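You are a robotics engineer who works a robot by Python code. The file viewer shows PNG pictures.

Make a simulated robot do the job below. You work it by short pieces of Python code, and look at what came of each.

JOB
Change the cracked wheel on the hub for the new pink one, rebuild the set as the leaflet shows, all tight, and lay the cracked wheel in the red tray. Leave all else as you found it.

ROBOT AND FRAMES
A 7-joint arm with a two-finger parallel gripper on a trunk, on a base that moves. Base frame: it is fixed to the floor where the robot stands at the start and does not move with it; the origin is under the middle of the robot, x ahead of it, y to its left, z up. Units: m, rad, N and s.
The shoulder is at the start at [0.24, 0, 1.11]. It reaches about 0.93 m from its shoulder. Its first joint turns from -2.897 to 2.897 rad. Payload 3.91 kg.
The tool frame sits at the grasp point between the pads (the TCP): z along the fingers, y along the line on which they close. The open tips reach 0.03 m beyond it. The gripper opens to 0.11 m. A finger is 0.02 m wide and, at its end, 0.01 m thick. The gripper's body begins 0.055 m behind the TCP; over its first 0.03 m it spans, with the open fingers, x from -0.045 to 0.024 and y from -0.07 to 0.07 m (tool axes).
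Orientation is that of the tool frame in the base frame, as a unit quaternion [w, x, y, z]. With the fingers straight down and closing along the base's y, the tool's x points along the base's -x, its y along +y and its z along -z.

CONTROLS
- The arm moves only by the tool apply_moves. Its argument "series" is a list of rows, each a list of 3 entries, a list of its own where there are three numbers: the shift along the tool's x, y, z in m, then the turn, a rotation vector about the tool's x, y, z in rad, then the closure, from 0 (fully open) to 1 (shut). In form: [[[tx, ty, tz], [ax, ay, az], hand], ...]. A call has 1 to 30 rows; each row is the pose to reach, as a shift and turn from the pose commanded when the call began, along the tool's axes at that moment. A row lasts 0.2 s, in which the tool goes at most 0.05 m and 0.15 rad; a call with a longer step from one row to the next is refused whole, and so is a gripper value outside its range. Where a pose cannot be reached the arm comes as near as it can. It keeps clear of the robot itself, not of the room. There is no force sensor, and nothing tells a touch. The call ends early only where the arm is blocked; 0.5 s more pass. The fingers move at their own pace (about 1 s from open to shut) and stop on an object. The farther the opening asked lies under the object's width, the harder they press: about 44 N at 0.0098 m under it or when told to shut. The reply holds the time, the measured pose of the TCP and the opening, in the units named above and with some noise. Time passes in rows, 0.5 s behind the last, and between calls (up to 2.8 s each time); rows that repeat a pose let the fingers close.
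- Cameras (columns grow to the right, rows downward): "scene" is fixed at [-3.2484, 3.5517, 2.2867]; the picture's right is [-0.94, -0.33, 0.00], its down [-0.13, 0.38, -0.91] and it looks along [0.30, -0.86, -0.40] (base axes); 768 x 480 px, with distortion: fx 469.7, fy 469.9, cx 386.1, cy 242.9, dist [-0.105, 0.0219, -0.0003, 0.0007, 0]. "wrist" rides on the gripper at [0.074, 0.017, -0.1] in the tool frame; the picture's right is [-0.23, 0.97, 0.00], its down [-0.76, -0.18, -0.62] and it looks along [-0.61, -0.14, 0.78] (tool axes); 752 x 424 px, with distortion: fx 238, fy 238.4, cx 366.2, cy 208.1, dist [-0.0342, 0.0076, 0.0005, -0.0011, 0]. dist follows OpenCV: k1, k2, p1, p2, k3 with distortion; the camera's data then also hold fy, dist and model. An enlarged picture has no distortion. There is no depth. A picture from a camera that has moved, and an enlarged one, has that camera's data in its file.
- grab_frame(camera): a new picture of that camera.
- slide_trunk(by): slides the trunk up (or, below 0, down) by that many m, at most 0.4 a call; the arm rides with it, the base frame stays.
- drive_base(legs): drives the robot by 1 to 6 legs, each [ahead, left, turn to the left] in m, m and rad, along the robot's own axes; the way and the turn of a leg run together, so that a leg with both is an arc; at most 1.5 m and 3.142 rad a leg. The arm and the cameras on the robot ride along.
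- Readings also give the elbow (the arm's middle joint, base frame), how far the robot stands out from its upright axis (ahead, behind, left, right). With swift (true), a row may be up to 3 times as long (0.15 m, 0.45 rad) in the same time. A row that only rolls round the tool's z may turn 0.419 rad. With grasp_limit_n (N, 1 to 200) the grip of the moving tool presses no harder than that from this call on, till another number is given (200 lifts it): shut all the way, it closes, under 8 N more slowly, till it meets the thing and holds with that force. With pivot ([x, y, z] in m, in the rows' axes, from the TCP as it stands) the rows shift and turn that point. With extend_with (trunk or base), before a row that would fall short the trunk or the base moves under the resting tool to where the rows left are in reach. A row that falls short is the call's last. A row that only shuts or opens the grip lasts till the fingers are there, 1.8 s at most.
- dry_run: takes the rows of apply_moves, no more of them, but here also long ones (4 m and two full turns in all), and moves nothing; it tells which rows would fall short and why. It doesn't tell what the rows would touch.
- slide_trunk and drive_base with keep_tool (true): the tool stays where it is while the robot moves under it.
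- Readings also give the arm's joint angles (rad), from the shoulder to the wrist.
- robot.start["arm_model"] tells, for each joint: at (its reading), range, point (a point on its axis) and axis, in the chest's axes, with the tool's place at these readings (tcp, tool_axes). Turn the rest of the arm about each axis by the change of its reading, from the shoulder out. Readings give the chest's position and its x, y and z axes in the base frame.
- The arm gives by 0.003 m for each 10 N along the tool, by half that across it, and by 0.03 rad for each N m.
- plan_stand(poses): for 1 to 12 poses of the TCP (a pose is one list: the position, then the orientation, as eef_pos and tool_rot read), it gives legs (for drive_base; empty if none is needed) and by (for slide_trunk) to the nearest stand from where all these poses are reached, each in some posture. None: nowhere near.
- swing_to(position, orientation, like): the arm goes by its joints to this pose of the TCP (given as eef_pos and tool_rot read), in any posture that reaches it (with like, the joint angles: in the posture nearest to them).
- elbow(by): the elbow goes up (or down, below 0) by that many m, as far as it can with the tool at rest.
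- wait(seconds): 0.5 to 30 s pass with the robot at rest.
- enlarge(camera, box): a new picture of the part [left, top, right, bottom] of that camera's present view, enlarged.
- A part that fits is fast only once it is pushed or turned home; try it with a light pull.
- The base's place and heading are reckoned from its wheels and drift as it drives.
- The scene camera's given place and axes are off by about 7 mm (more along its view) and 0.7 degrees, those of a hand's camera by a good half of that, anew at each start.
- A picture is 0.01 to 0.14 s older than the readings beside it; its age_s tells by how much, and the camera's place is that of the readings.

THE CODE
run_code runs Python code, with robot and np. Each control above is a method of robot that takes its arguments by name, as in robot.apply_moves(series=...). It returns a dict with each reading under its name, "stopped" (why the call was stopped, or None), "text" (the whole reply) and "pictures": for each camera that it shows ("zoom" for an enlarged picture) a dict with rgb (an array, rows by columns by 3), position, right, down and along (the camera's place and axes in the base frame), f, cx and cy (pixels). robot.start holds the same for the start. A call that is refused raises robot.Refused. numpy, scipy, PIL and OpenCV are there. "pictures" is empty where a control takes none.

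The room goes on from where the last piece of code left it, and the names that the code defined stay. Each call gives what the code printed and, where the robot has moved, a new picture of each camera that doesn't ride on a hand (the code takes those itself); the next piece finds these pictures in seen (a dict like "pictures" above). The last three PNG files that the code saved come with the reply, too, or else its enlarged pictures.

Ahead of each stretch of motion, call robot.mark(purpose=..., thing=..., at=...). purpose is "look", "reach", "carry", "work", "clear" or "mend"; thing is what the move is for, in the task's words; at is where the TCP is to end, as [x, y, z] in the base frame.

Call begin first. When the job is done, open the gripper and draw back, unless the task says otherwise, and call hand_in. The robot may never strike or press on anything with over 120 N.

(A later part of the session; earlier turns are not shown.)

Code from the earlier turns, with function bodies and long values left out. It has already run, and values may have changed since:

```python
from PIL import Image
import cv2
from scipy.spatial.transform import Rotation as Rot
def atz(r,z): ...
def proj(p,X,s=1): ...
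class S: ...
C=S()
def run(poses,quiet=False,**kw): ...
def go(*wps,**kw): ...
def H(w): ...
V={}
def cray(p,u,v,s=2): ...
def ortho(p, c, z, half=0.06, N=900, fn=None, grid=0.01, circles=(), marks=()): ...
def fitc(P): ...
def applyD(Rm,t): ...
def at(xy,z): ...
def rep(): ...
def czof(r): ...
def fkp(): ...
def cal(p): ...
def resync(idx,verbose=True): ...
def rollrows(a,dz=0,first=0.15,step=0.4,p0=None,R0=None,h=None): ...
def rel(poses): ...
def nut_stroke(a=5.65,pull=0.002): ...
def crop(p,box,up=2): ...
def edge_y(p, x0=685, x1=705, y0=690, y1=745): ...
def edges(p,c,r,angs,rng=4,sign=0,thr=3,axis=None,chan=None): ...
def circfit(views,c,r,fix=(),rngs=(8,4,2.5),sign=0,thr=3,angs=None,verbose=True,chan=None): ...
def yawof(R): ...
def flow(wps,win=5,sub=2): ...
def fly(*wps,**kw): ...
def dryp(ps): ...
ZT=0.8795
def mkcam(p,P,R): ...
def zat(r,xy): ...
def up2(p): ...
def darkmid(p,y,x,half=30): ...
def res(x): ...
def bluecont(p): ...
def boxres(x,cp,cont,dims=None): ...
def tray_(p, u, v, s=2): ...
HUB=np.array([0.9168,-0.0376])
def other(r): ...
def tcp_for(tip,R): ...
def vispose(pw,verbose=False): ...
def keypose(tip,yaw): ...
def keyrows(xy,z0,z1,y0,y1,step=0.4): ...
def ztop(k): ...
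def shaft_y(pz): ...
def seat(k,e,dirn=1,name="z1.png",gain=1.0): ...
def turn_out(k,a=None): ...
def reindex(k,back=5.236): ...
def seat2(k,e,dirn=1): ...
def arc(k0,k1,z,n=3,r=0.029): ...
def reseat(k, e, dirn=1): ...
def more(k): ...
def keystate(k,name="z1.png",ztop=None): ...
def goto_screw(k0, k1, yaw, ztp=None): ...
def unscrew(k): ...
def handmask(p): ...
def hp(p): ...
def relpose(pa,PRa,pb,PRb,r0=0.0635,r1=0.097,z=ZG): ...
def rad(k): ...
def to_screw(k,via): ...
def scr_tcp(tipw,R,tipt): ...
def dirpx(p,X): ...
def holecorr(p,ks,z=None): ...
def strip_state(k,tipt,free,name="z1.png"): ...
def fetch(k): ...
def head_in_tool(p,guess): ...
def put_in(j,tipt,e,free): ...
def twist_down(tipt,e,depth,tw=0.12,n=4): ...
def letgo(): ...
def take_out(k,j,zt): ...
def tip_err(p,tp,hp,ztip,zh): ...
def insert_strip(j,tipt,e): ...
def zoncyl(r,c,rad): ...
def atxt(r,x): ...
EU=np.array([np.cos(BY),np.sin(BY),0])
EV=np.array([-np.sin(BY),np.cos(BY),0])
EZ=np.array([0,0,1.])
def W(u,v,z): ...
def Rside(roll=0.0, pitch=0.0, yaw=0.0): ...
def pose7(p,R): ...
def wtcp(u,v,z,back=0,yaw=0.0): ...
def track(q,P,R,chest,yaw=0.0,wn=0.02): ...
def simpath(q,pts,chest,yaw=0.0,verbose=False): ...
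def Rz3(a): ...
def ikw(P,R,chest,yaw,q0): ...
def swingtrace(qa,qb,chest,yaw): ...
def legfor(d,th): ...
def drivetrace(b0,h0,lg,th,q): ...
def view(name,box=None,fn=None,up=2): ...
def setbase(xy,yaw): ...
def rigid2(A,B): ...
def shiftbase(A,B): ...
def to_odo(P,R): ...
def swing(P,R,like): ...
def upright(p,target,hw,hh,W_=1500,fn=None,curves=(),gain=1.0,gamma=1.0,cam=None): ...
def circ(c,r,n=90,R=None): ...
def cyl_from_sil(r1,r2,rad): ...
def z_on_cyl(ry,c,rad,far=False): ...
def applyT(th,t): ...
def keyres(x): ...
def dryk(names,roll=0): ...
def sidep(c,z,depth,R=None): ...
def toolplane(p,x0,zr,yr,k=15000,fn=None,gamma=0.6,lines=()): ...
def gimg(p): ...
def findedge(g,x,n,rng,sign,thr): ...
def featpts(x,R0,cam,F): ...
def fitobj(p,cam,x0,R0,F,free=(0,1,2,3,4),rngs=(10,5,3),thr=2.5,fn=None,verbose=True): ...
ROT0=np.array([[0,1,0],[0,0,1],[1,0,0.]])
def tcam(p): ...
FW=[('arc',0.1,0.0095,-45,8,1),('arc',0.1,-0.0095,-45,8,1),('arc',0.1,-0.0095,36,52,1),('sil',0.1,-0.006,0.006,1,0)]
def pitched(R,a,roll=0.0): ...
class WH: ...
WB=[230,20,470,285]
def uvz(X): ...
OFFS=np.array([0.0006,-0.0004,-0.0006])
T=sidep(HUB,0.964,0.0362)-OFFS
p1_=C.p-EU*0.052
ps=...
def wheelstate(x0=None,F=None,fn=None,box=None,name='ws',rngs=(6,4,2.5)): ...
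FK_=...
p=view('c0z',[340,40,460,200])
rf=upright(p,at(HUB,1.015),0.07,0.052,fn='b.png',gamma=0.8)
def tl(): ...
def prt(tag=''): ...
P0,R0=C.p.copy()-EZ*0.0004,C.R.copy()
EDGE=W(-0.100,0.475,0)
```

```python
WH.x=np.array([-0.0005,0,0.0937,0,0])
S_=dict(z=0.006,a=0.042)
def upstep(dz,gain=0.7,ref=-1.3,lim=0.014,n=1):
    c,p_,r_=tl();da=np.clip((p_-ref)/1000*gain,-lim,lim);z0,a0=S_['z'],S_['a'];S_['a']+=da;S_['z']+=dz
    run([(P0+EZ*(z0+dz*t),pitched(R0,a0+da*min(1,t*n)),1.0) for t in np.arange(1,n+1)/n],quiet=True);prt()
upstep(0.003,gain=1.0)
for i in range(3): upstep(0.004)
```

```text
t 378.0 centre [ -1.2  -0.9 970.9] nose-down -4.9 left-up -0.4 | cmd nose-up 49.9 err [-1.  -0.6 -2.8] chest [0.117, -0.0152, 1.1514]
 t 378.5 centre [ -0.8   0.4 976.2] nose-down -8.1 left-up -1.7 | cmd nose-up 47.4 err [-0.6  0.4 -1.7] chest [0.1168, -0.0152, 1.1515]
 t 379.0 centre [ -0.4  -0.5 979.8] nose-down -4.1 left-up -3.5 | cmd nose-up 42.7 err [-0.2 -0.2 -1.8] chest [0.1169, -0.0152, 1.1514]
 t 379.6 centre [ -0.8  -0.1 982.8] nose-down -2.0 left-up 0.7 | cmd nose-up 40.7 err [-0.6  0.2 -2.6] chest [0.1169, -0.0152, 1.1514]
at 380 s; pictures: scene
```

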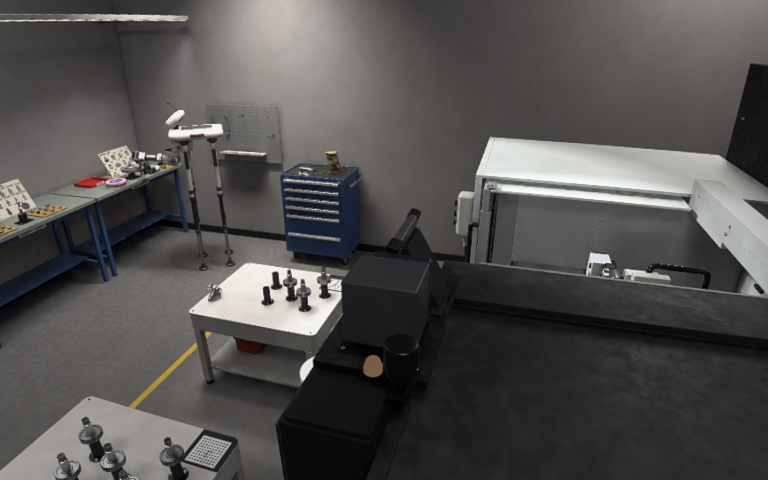

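```python
for i in range(4):
    upstep(0.011,n=2)
    c,p_,r_=tl()
    if abs(p_)>22 and c[2]<1018: break
view('c2',None,'w.png');
```

```text
t 380.6 centre [ -1.4  -1.2 996.5] nose-down -3.4 left-up -2.7 | cmd nose-up 40.2 err [-1.3 -1.   0. ] chest [0.1169, -0.015, 1.1548]
 t 381.5 centre [  -0.9   -0.2 1005.6] nose-down 1.6 left-up -1.3 | cmd nose-up 38.7 err [-0.7 -0.2 -1.4] chest [0.117, -0.0149, 1.1543]
 t 382.4 centre [  -0.3   -0.5 1016.9] nose-down 0.0 left-up -0.7 | cmd nose-up 40.8 err [-0.1 -0.4 -1.3] chest [0.1171, -0.015, 1.1543]
 t 384.1 centre [  -0.9   -0.2 1033.1] nose-down -39.0 left-up -2.1 | cmd nose-up 41.7 err [-0.6  0.1  0.2] chest [0.1169, -0.015, 1.1551]
at 384 s; pictures: scene, w.png
```

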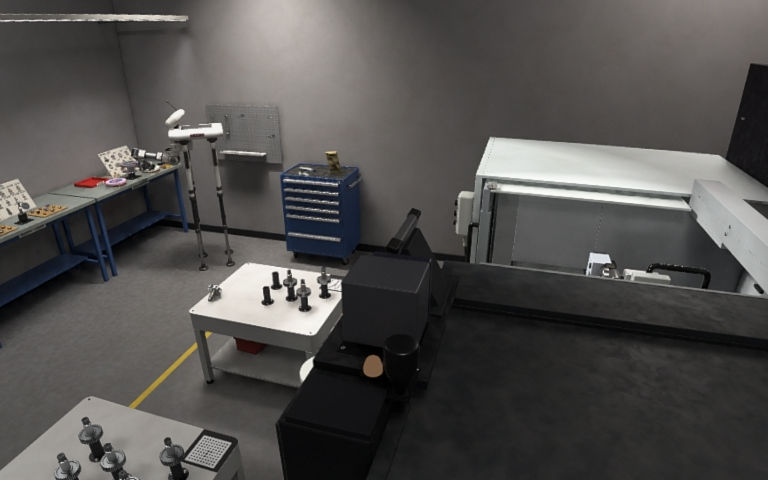

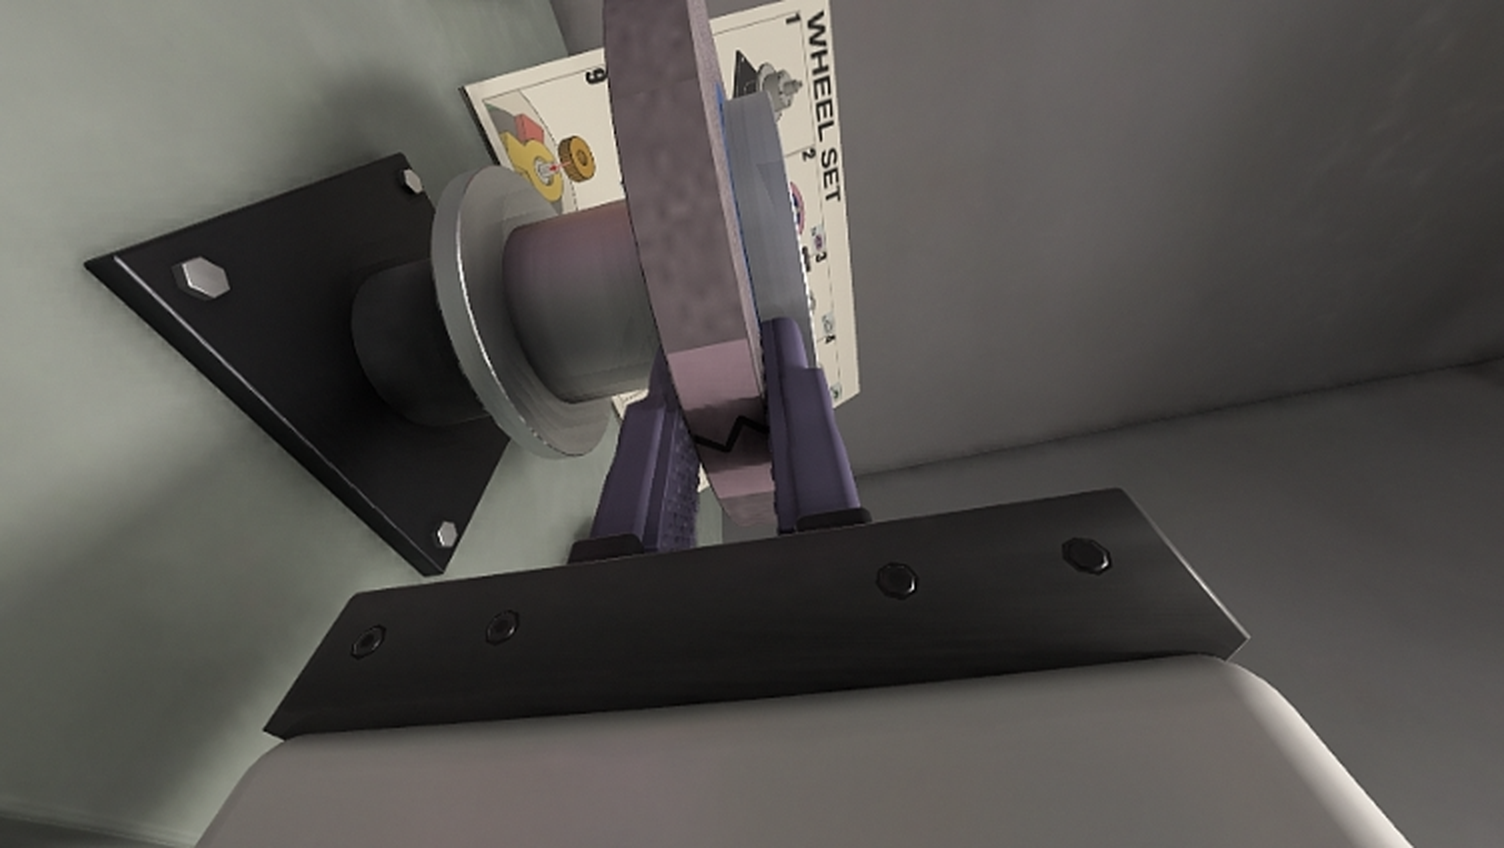

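```python
p=view('c2z',[190,50,430,250]);rf=upright(p,at(HUB,0.975),0.08,0.05,fn='a.png',gamma=0.8,curves=[circ(at(HUB,0.9545),0.06),circ(at(HUB,0.9545),0.0377),circ(at(HUB,0.9465),0.06)])
EDGE=W(-0.105,0.475,0)
Rl=pitched(R0,0.002);Te=sidep(EDGE,0.8895,0.0358)-OFFS
ps=flow([(at(P0,1.092),Rl,None,0.025),(at(P0,1.094)+EV*0.05,None,None,0.02),(at(P0,1.08)+EV*0.16-EU*0.035,None,None,0.035),(at(Te,1.0)-EV*0.07,None,None,0.035),(at(Te,0.95),None,None,0.025),(Te+EZ*0.02,None,None,0.015)],win=7)
dryp(ps);print(len(ps))
```

```text
every row is in reach
27
at 384 s; pictures: scene, a.png
```

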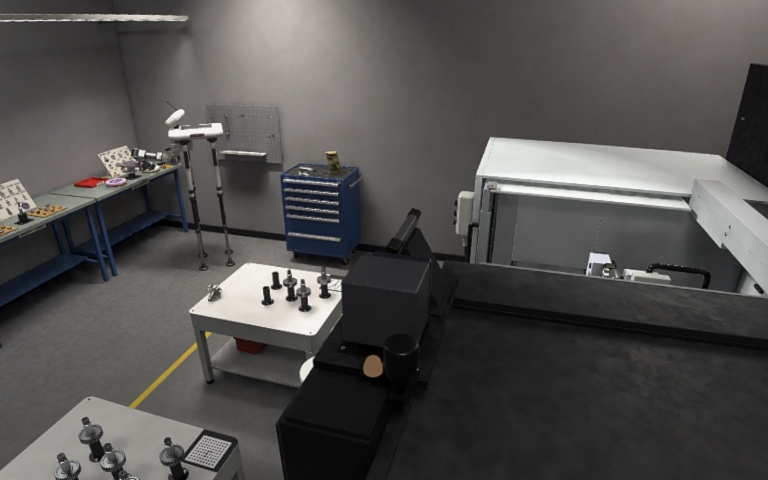

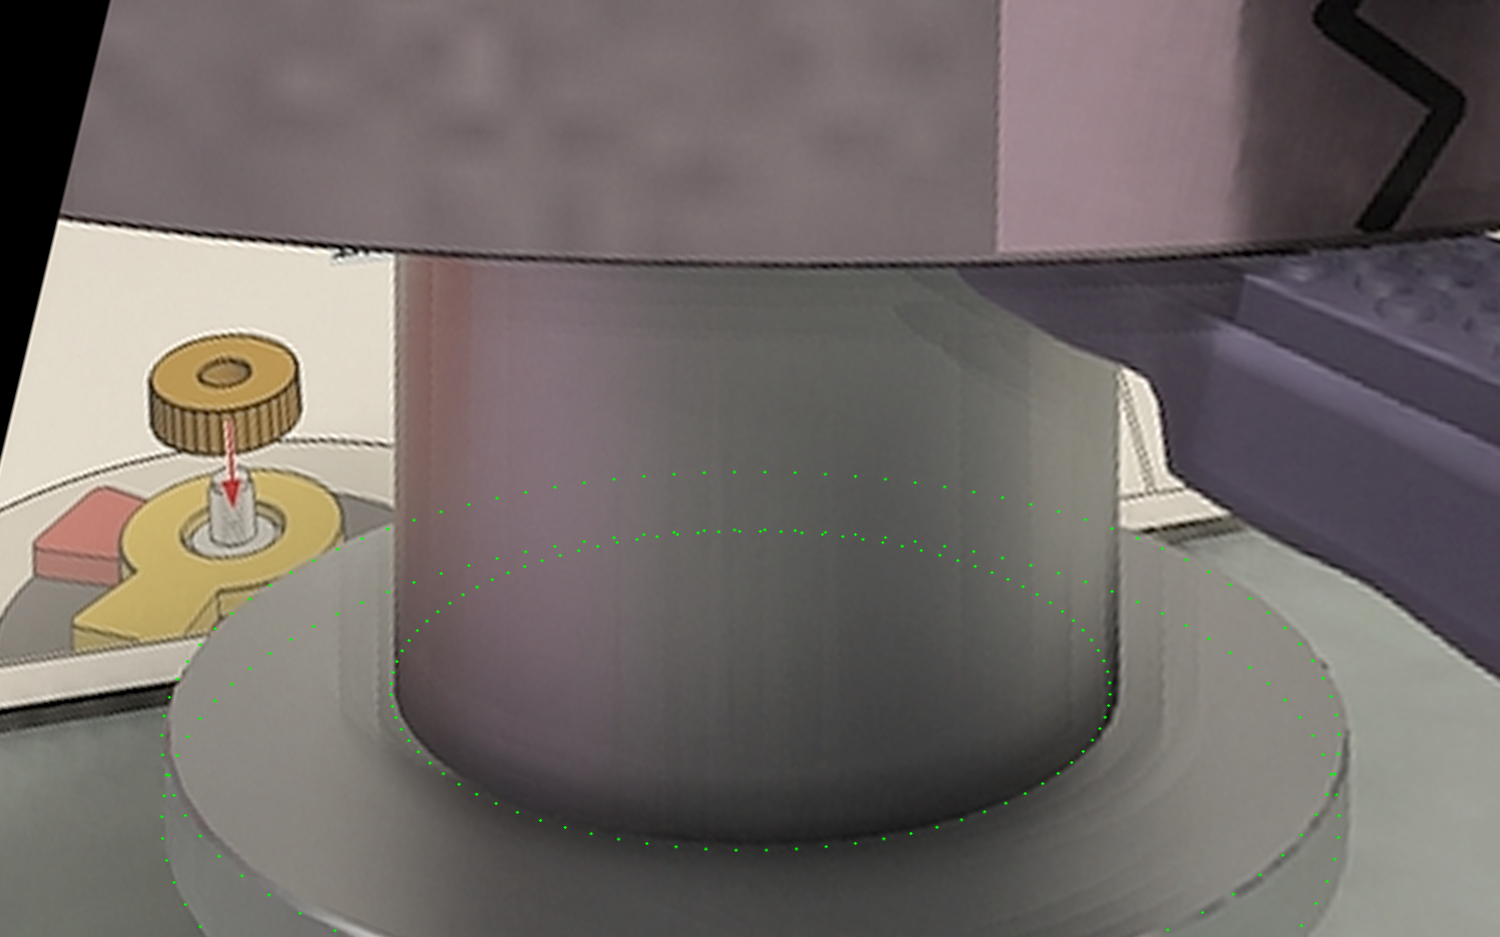

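```python
run(ps);prt();rep()
view('c3',None,'w.png');view('c3z',[200,60,440,290],'a.png');
```

```text
t 389.9 cmd [0.6894 0.425  0.9101] dp mm [ 1.1 -1.   0.4] dr [0.001 0.007 0.013] w 0.0198 q [-0.983, 1.609, 2.159, 1.778, 1.319, -0.607, -1.283] cz 1.1192
 t 389.9 centre [-107.1  475.8  911.3] nose-down 3.8 left-up 2.5 | cmd nose-up 2.0 err [-1.6  0.2  1.6] chest [0.1165, -0.0141, 1.1192]
FK [0.6878 0.4251 0.9117] err mm [-1.57  0.1   1.57] rot mrad [2.1 6.  7.3] w 0.0198 q [-0.983  1.609  2.159  1.778  1.319 -0.607 -1.283] [0.1165, -0.0141, 1.1192]
at 390 s; pictures: scene, w.png, a.png
```

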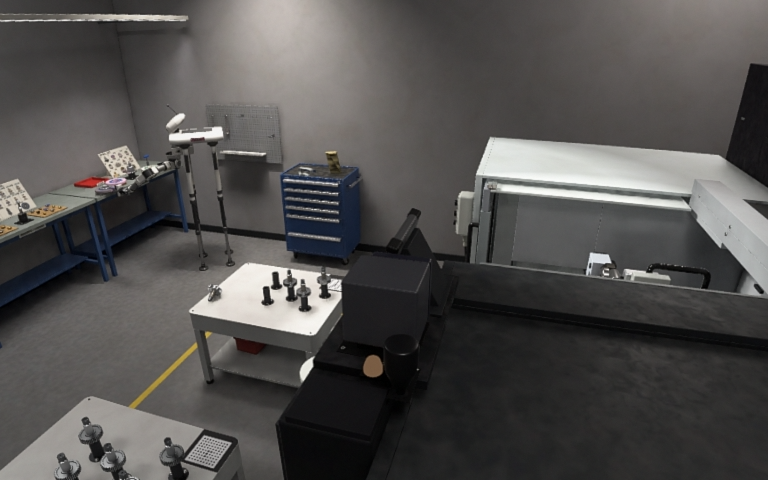

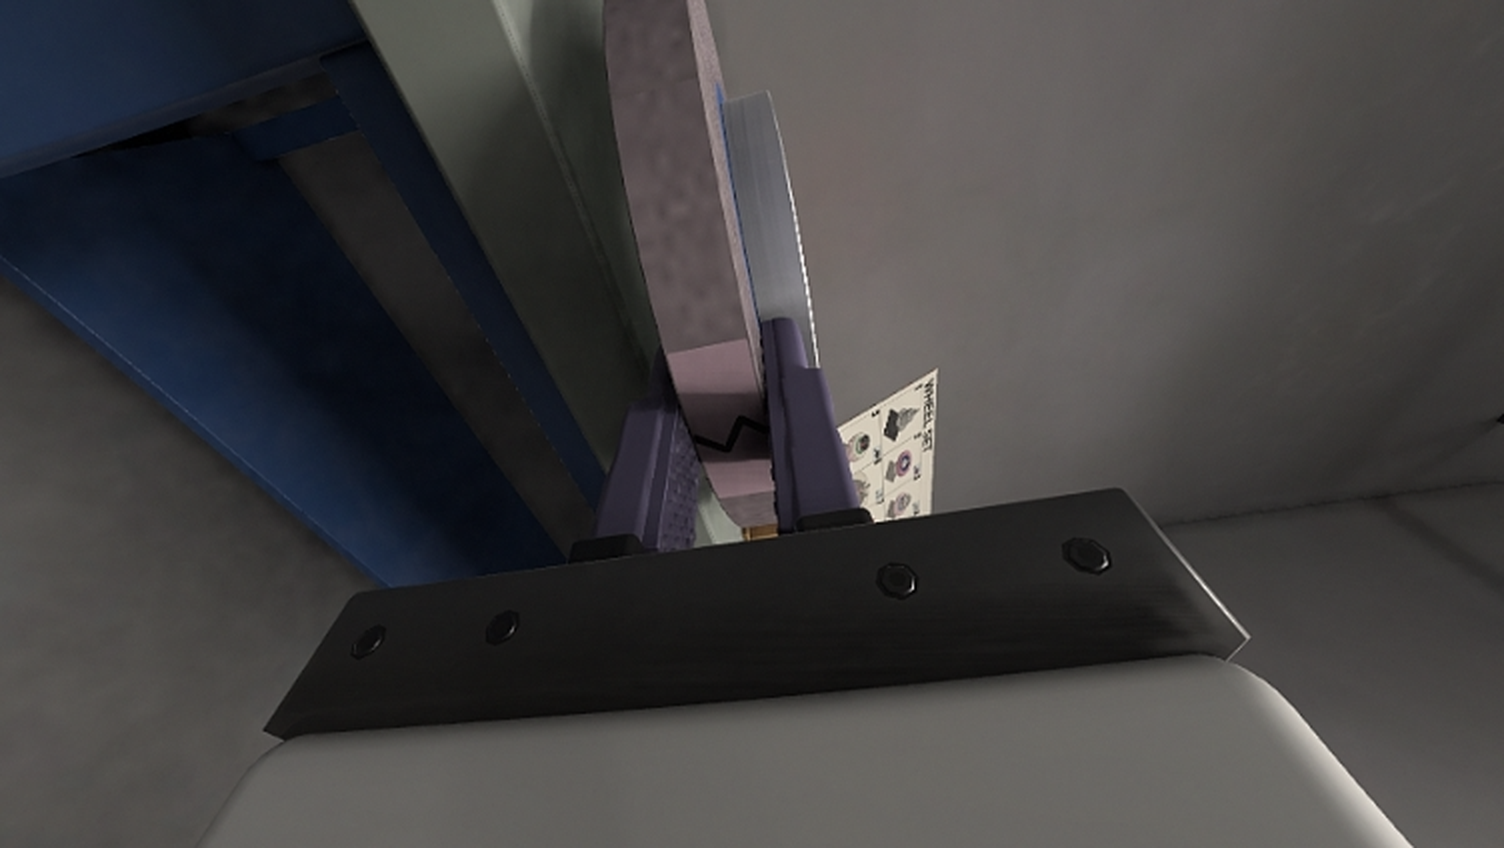

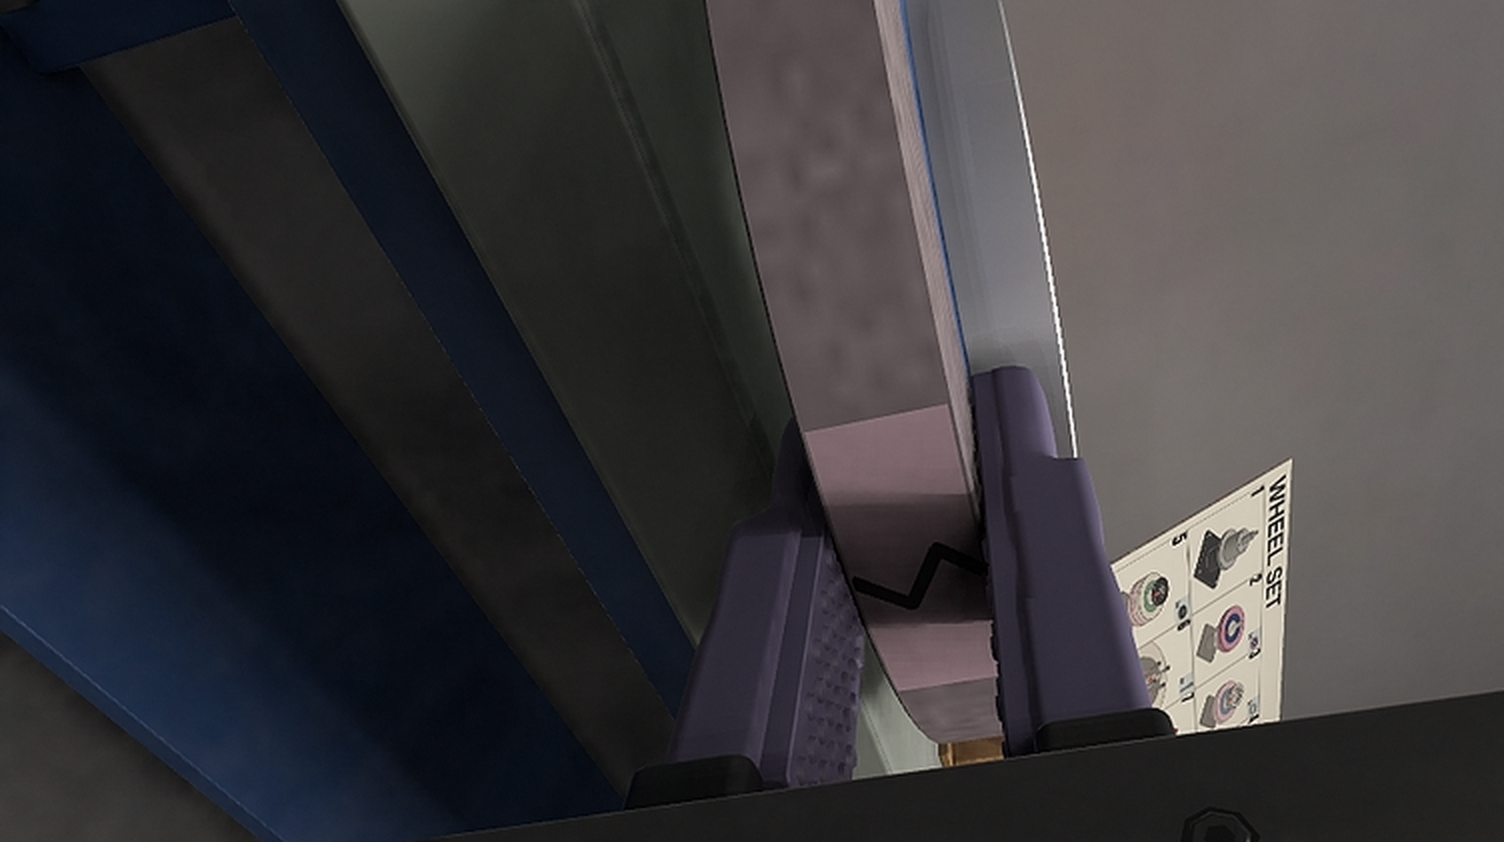

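```python
p=V['c3z']
for uv in ((577,0),(587,0),(740,425),(760,435)): print(uvz(atz(cray(p,*uv),ZT)),uvz(atz(cray(p,*uv),ZT-0.002)))
for uv in ((340,0),(690,635)): print('lower edge',uvz(atz(cray(p,*uv),ZT-0.03)))
P,R=fkp();print('tip',uvz(P+R[:,2]*0.0295))
```

```text
[-0.1581  0.546   0.8795] [-0.1526  0.5459  0.8775]
[-0.1544  0.5457  0.8795] [-0.1487  0.5455  0.8775]
[-0.1629  0.4805  0.8795] [-0.1577  0.4778  0.8775]
[-0.1551  0.4736  0.8795] [-0.1495  0.4706  0.8775]
lower edge [-0.161   0.5532  0.8495]
lower edge [-0.1614  0.4322  0.8495]
tip [-0.1713  0.4758  0.9116]
at 390 s; pictures: none, as the robot has not moved
```

```python
Te=C.p-EZ*0.0215+EU*0.004
go((Te+EZ*0.004,pitched(C.R,0.003),None,0.009),(Te,None,None,0.003));prt()
view('c4z',[200,60,440,290],'a.png');
```

```text
t 391.1 cmd [0.6934 0.4253 0.8886] dp mm [ 2.6 -2.3  1.4] dr [ 0.001 -0.006  0.009] w 0.0198 q [-0.96, 1.559, 2.175, 1.728, 1.37, -0.627, -1.304] cz 1.1192
 t 391.1 centre [-101.8  474.3  892.5] nose-down -8.4 left-up 0.9 | cmd nose-up 5.0 err [-0.2 -0.9  3.1] chest [0.1164, -0.0142, 1.1192]
at 391 s; pictures: scene, a.png
```

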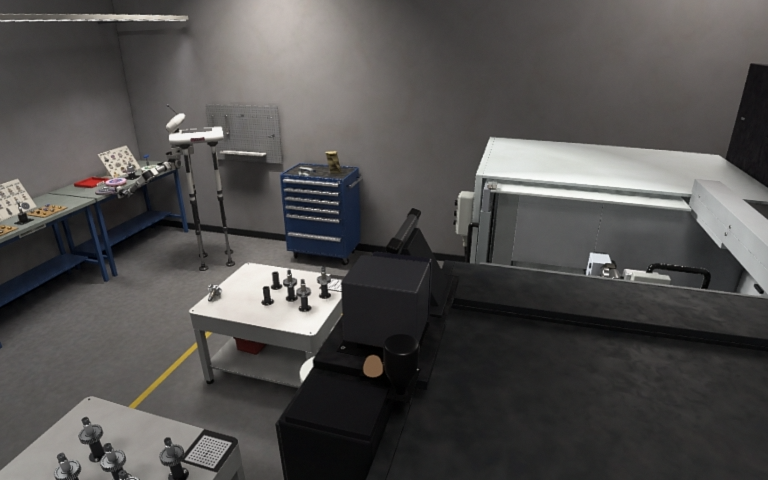

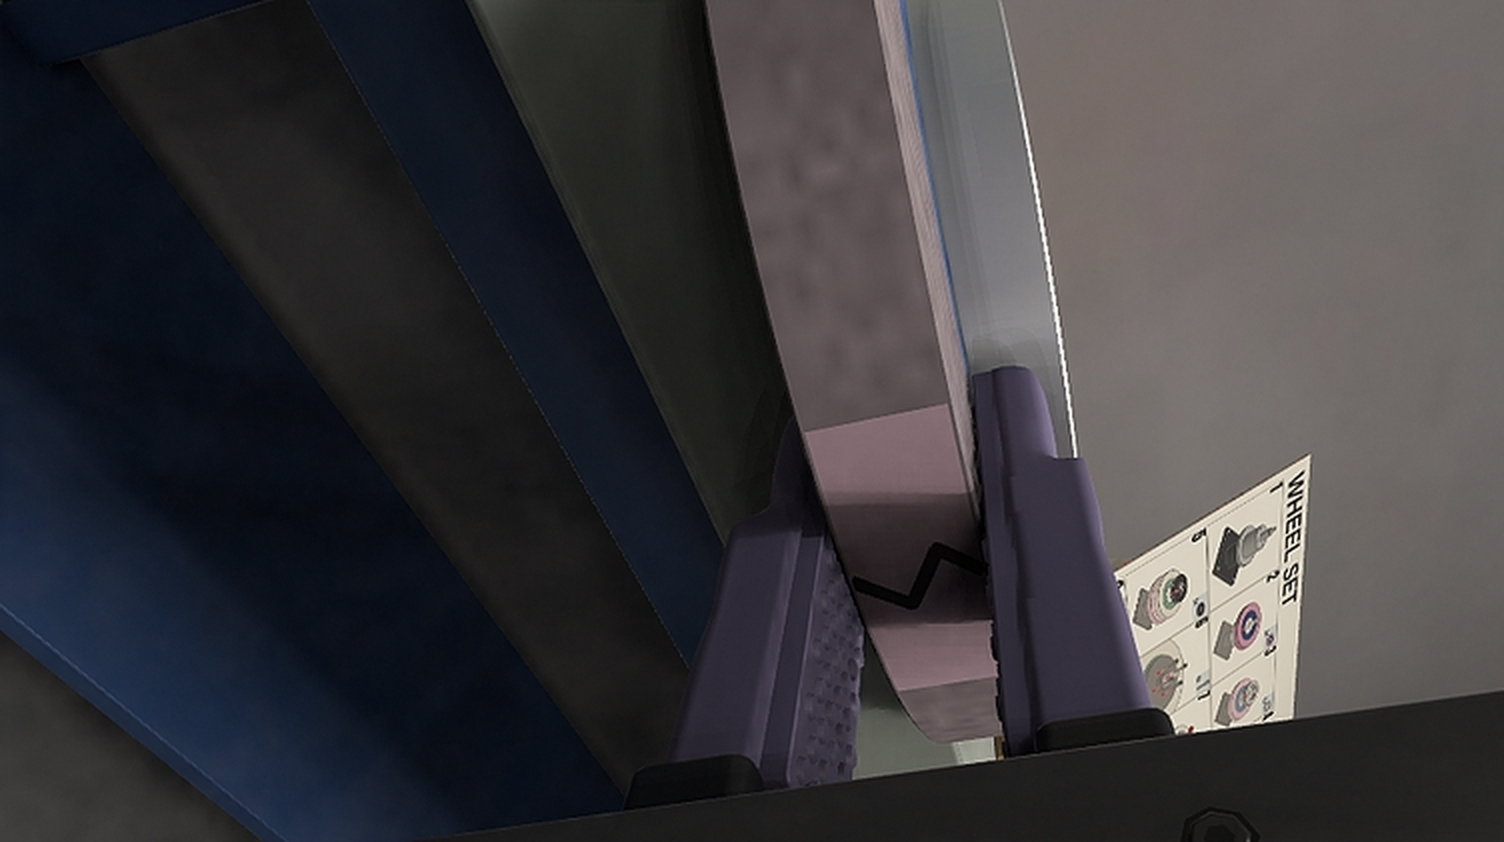

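```python
def edge_uz(p,uvs):
    r1,r2=cray(p,*uvs[0]),cray(p,*uvs[1]);out=[]
    for o,d in (r1,r2): out.append((np.array([(o-at(HUB,0))@EU,o[2]]),np.array([d@EU,d[2]])))
    return out
for i in (0,1):
    (o1,d1),(o2,d2)=edge_uz(V['c3z'],[(340,0),(690,635)])[i],edge_uz(V['c4z'],[(470,0),(725,535)])[i]
    t=np.linalg.solve(np.c_[d1,-d2],o2-o1);print(o1+d1*t[0])
p=view('c4y',[290,0,370,110]);im=(np.clip(p['rgb']/255*2.5,0,1)**0.7*255).astype(np.uint8);Image.fromarray(im).resize((1504,842),Image.LANCZOS).save('a.png')
p=view('c4x',[340,225,390,275]);im=(np.clip(p['rgb']/255*1.5,0,1)**0.7*255).astype(np.uint8);Image.fromarray(im).resize((1504,842),Image.LANCZOS).save('b.png')
```

```text
[-0.1633  0.8508]
[-0.1669  0.8528]
at 391 s; pictures: a.png, b.png
```

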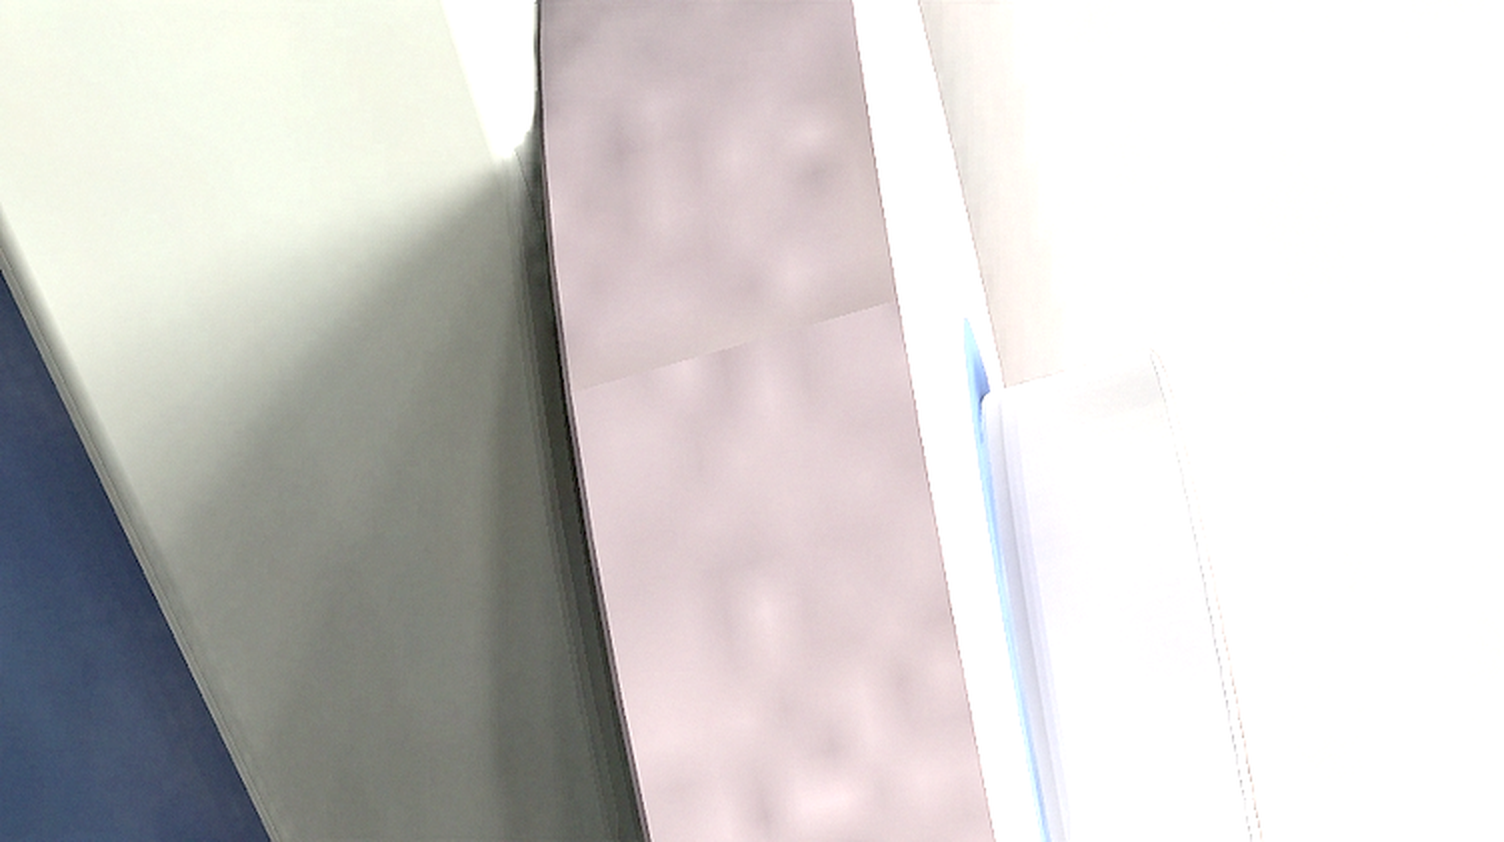

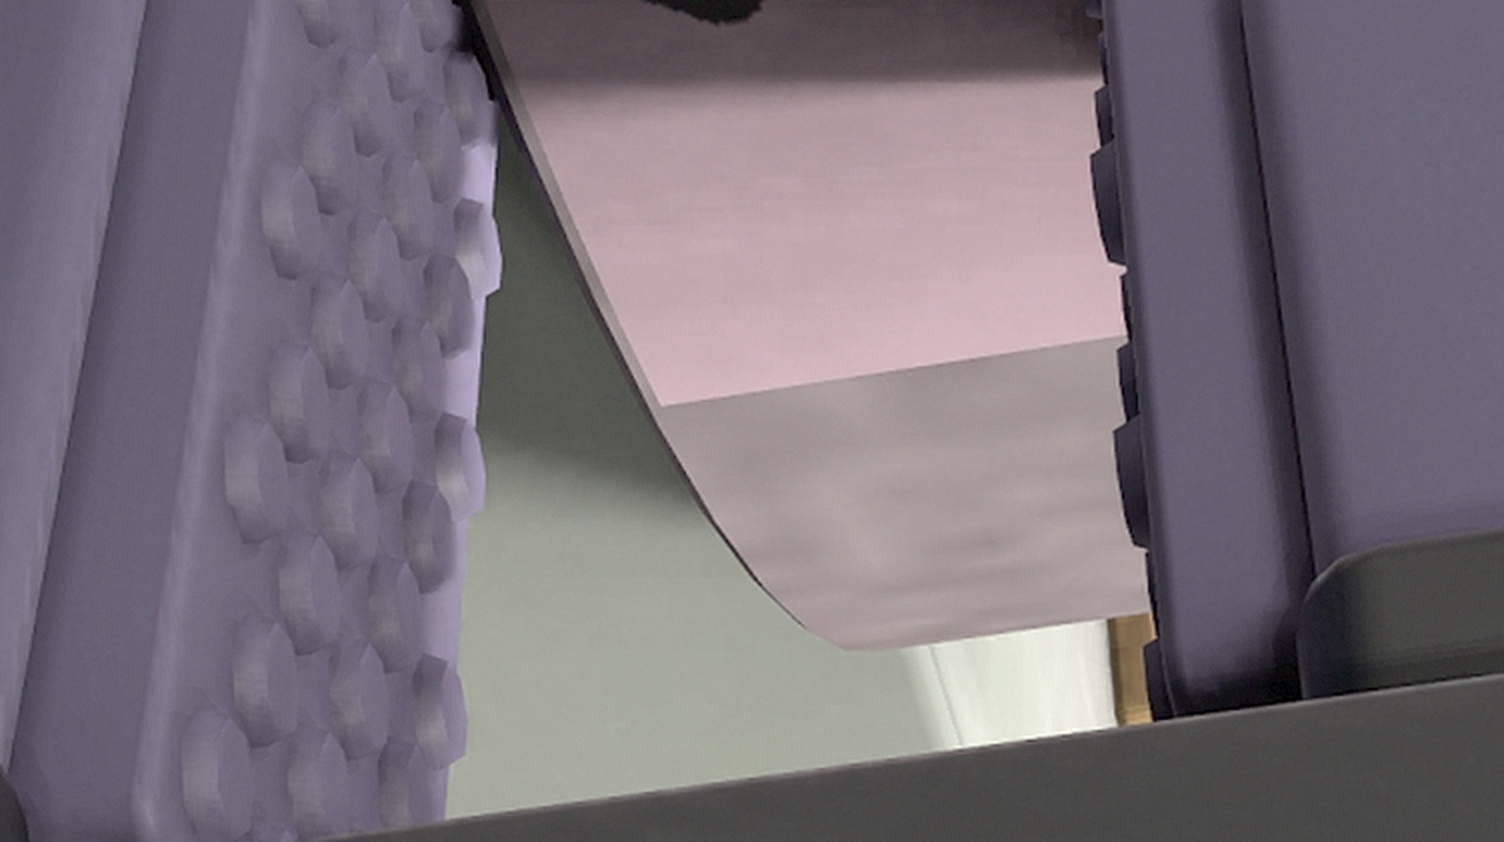

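```python
Tq=C.p-EZ*0.001;Rq=pitched(C.R,-0.006)
run([(Tq,Rq,1.0)],quiet=True);prt()
robot.mark(purpose="clear",thing="cracked wheel",at=[float(x) for x in C.p-EU*0.055])
run([(Tq,Rq,H(0.03))],quiet=True);prt();CRK=fkp()[0]+fkp()[1]@WH.x[:3]
view('c5z',[200,60,440,290],'a.png')
LR=W(-0.029,0.2625,0);OFFS=np.array([-0.0005,-0.0003,0.0005])
T=sidep(LR,0.9128,-0.035)-OFFS
robot.mark(purpose="reach",thing="pink wheel",at=[float(x) for x in sidep(LR,0.9128,0.036)])
ps=flow([(C.p-EU*0.03+EZ*0.002,None,None,0.015),(C.p-EU*0.062+EZ*0.002,None,None,0.02),(at(sidep(W(-0.029,0.36,0),0,-0.085),0.9125),Rside(0),H(0.027),0.035),(T,None,None,0.025)])
print([uvz(p[0]).tolist() for p in ps])
run(ps);rep();view('pk0',None,'w.png');view('pk0z',[200,0,440,260],'b.png');
```

```text
t 391.5 centre [-101.8  474.4  891.1] nose-down -2.3 left-up 0.3 | cmd nose-up -1.0 err [-0.2 -0.7  3.3] chest [0.1163, -0.0144, 1.1193]
 t 392.9 centre [-101.2  474.8  887.8] nose-down -4.3 left-up -0.0 | cmd nose-up -1.0 err [ 0.4 -0.4 -0.2] chest [0.1154, -0.0151, 1.1182]
[[-0.1965, 0.4754, 0.8877], [-0.2025, 0.4754, 0.8881], [-0.2133, 0.4754, 0.8888], [-0.2265, 0.4754, 0.8894], [-0.2413, 0.4754, 0.8896], [-0.2513, 0.4655, 0.8916], [-0.2533, 0.4425, 0.8961], [-0.2494, 0.4095, 0.9027], [-0.2447, 0.3776, 0.9086], [-0.2372, 0.3503, 0.9118], [-0.2267, 0.3276, 0.9124], [-0.2154, 0.306, 0.9124], [-0.2042, 0.2844, 0.9123], [-0.1964, 0.2693, 0.9123], [-0.193, 0.2628, 0.9123]]
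t 396.3 cmd [0.7084 0.2131 0.9123] dp mm [ 3.1 -1.5 -0.2] dr [ 0.002 -0.002  0.004] w 0.0274 q [-0.763, 1.529, 2.166, 2.149, 0.757, -0.951, -0.581] cz 1.1204
FK [0.7081 0.2107 0.9131] err mm [-0.32 -2.38  0.77] rot mrad [ 0.5 -1.3 -3.7] w 0.0274 q [-0.763  1.529  2.166  2.149  0.757 -0.951 -0.581] [0.117, -0.0151, 1.1204]
at 396 s; pictures: scene, a.png, w.png, b.png
```

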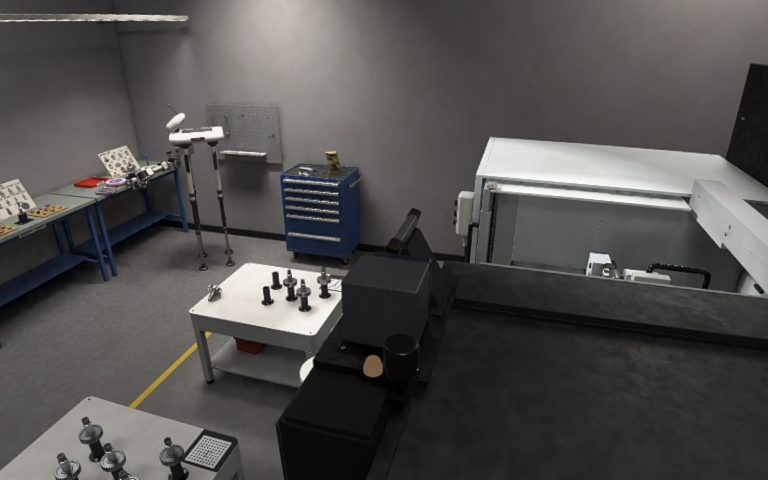

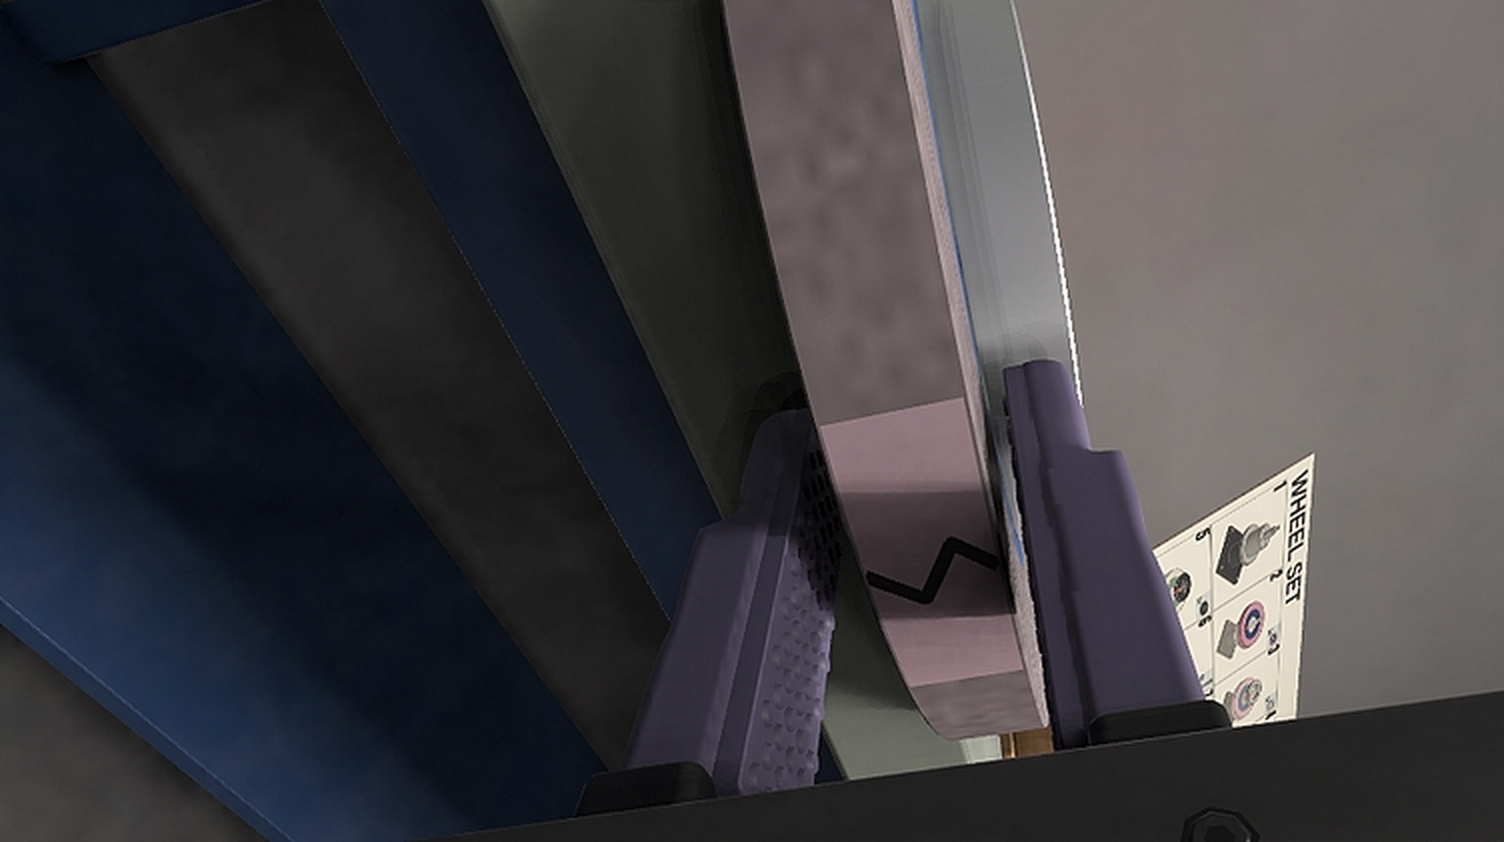

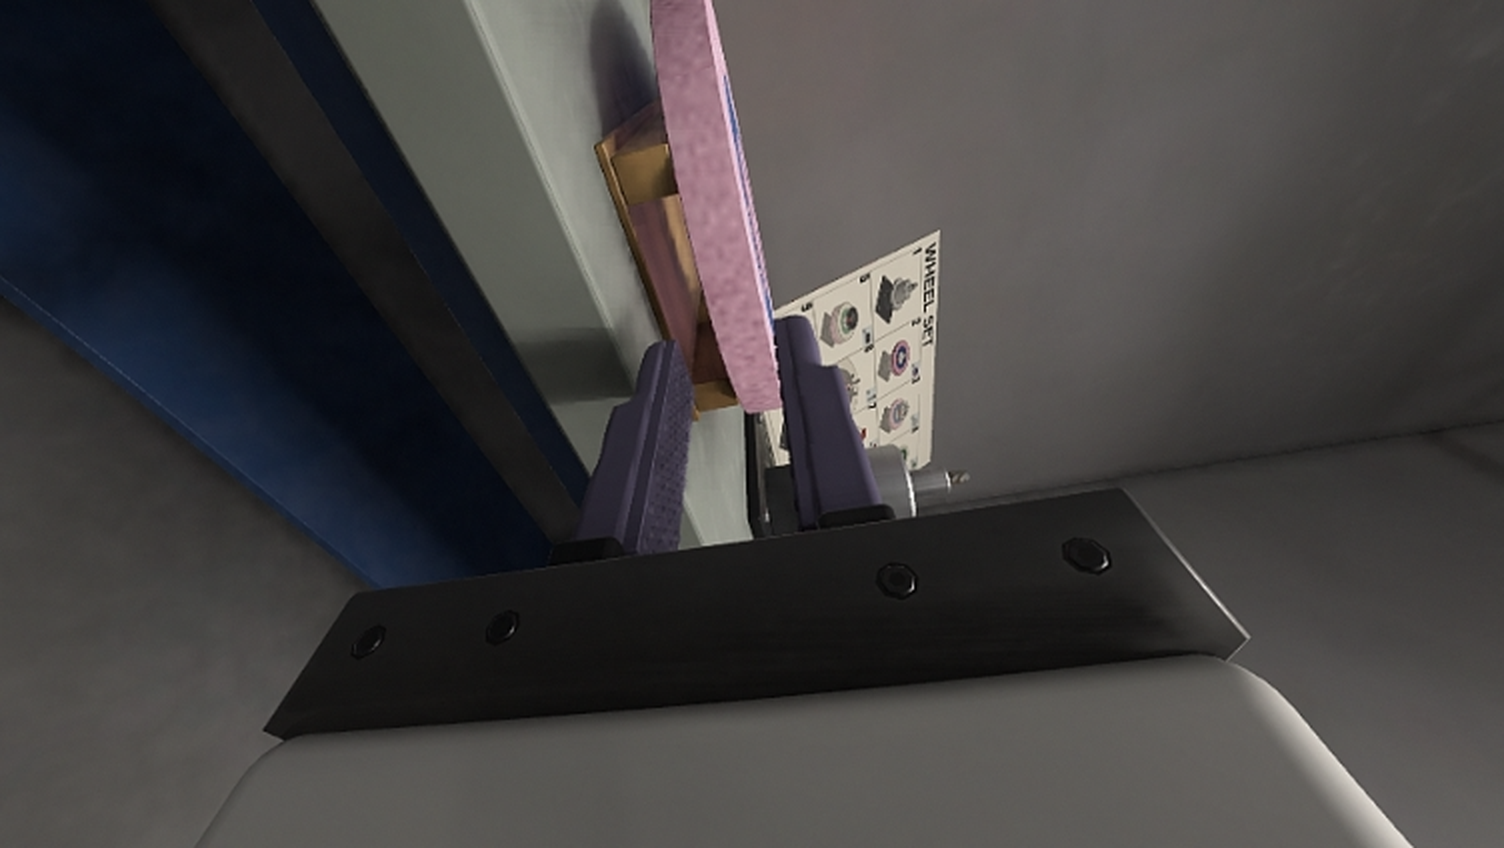

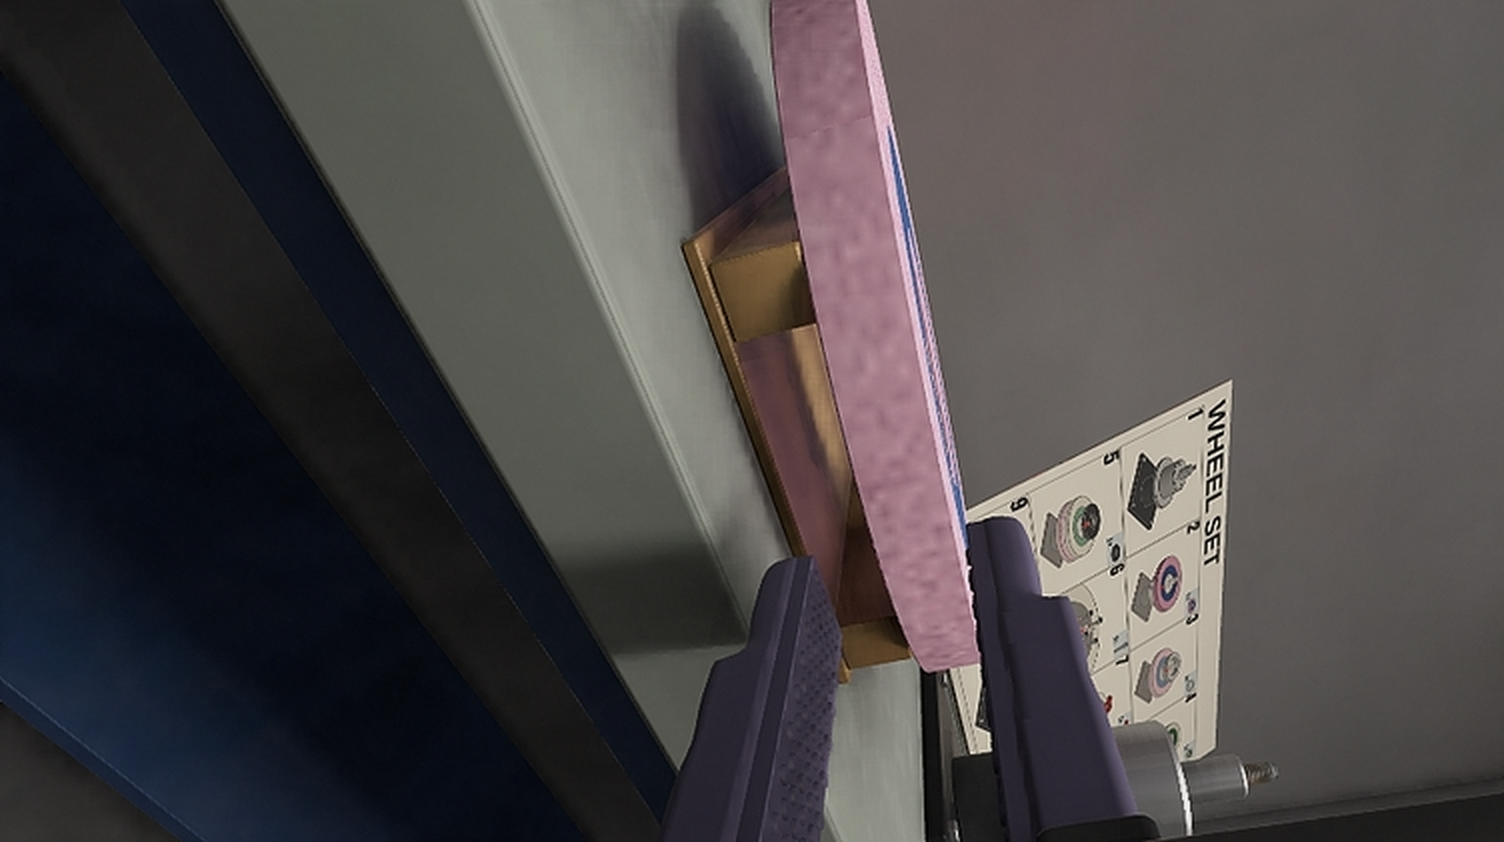

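```python
FP=[('arc',0.1,0.0095,-45,50,1),('arc',0.1,-0.0095,-45,50,0),('sil',0.1,-0.006,0.006,1,0)]
p=view('pk1',[310,0,410,220]);x=fitobj(p,tcam(p),[0.002,-0.0005,0.1645,0,0],ROT0,FP,rngs=(8,5,3),fn='a.png')
def label_left(p,x,r=0.0657,fn=None,chan=(-1,0,1),side=-1):
    """angular position of the label's end, from an upright strip in the tool frame; returns ray"""
    cam=tcam(p);o=cam['position'];c=np.array([x[0],x[1]+0.0102,x[2]]);d=c-o;D=np.hypot(d[0],d[2]);a0=np.arctan2(d[0],d[2]);h=np.arcsin(r/D)
    A=a0-side*h+np.linspace(-0.03,0.03,301);L=D*np.cos(h);Y=c[1]+np.linspace(-0.003,0.003,61)
    X=np.stack(np.broadcast_arrays(o[0]+L*np.sin(A)[None],Y[:,None],o[2]+L*np.cos(A)[None]),-1)
    uv=proj(cam,X.reshape(-1,3)).astype(np.float32).reshape(61,301,2);im=cv2.remap(np.ascontiguousarray(p['rgb']),uv[...,0],uv[...,1],cv2.INTER_CUBIC).astype(float)
    s=np.clip(im@np.array(chan,float)-10,0,None).sum(0);k=np.where(s>0.12*np.percentile(s,90))[0];i=k.max() if side<0 else k.min()
    if fn: Image.fromarray(im[::-1,::-1].astype(np.uint8)).resize((1204,244)).save(fn)
    print('label end off mm (left +)',round((A[i]-(a0-side*h))*L*1000,2));return (A[i]-(a0-side*h))*L
label_left(p,x,fn='b.png');label_left(V['c0'],[-0.00054,0,0.09367],fn='c.png')
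P,R=fkp();print(uvz(P+R@x[:3]))
```

```text
obj mm [ -0.61   0.08 164.05] tilt mrad [1.9 7.2] n 104 / 106 med 0.16
label end off mm (left +) -1.35
label end off mm (left +) -0.19
[-0.0294  0.2592  0.9134]
at 396 s; pictures: a.png, b.png, c.png
```

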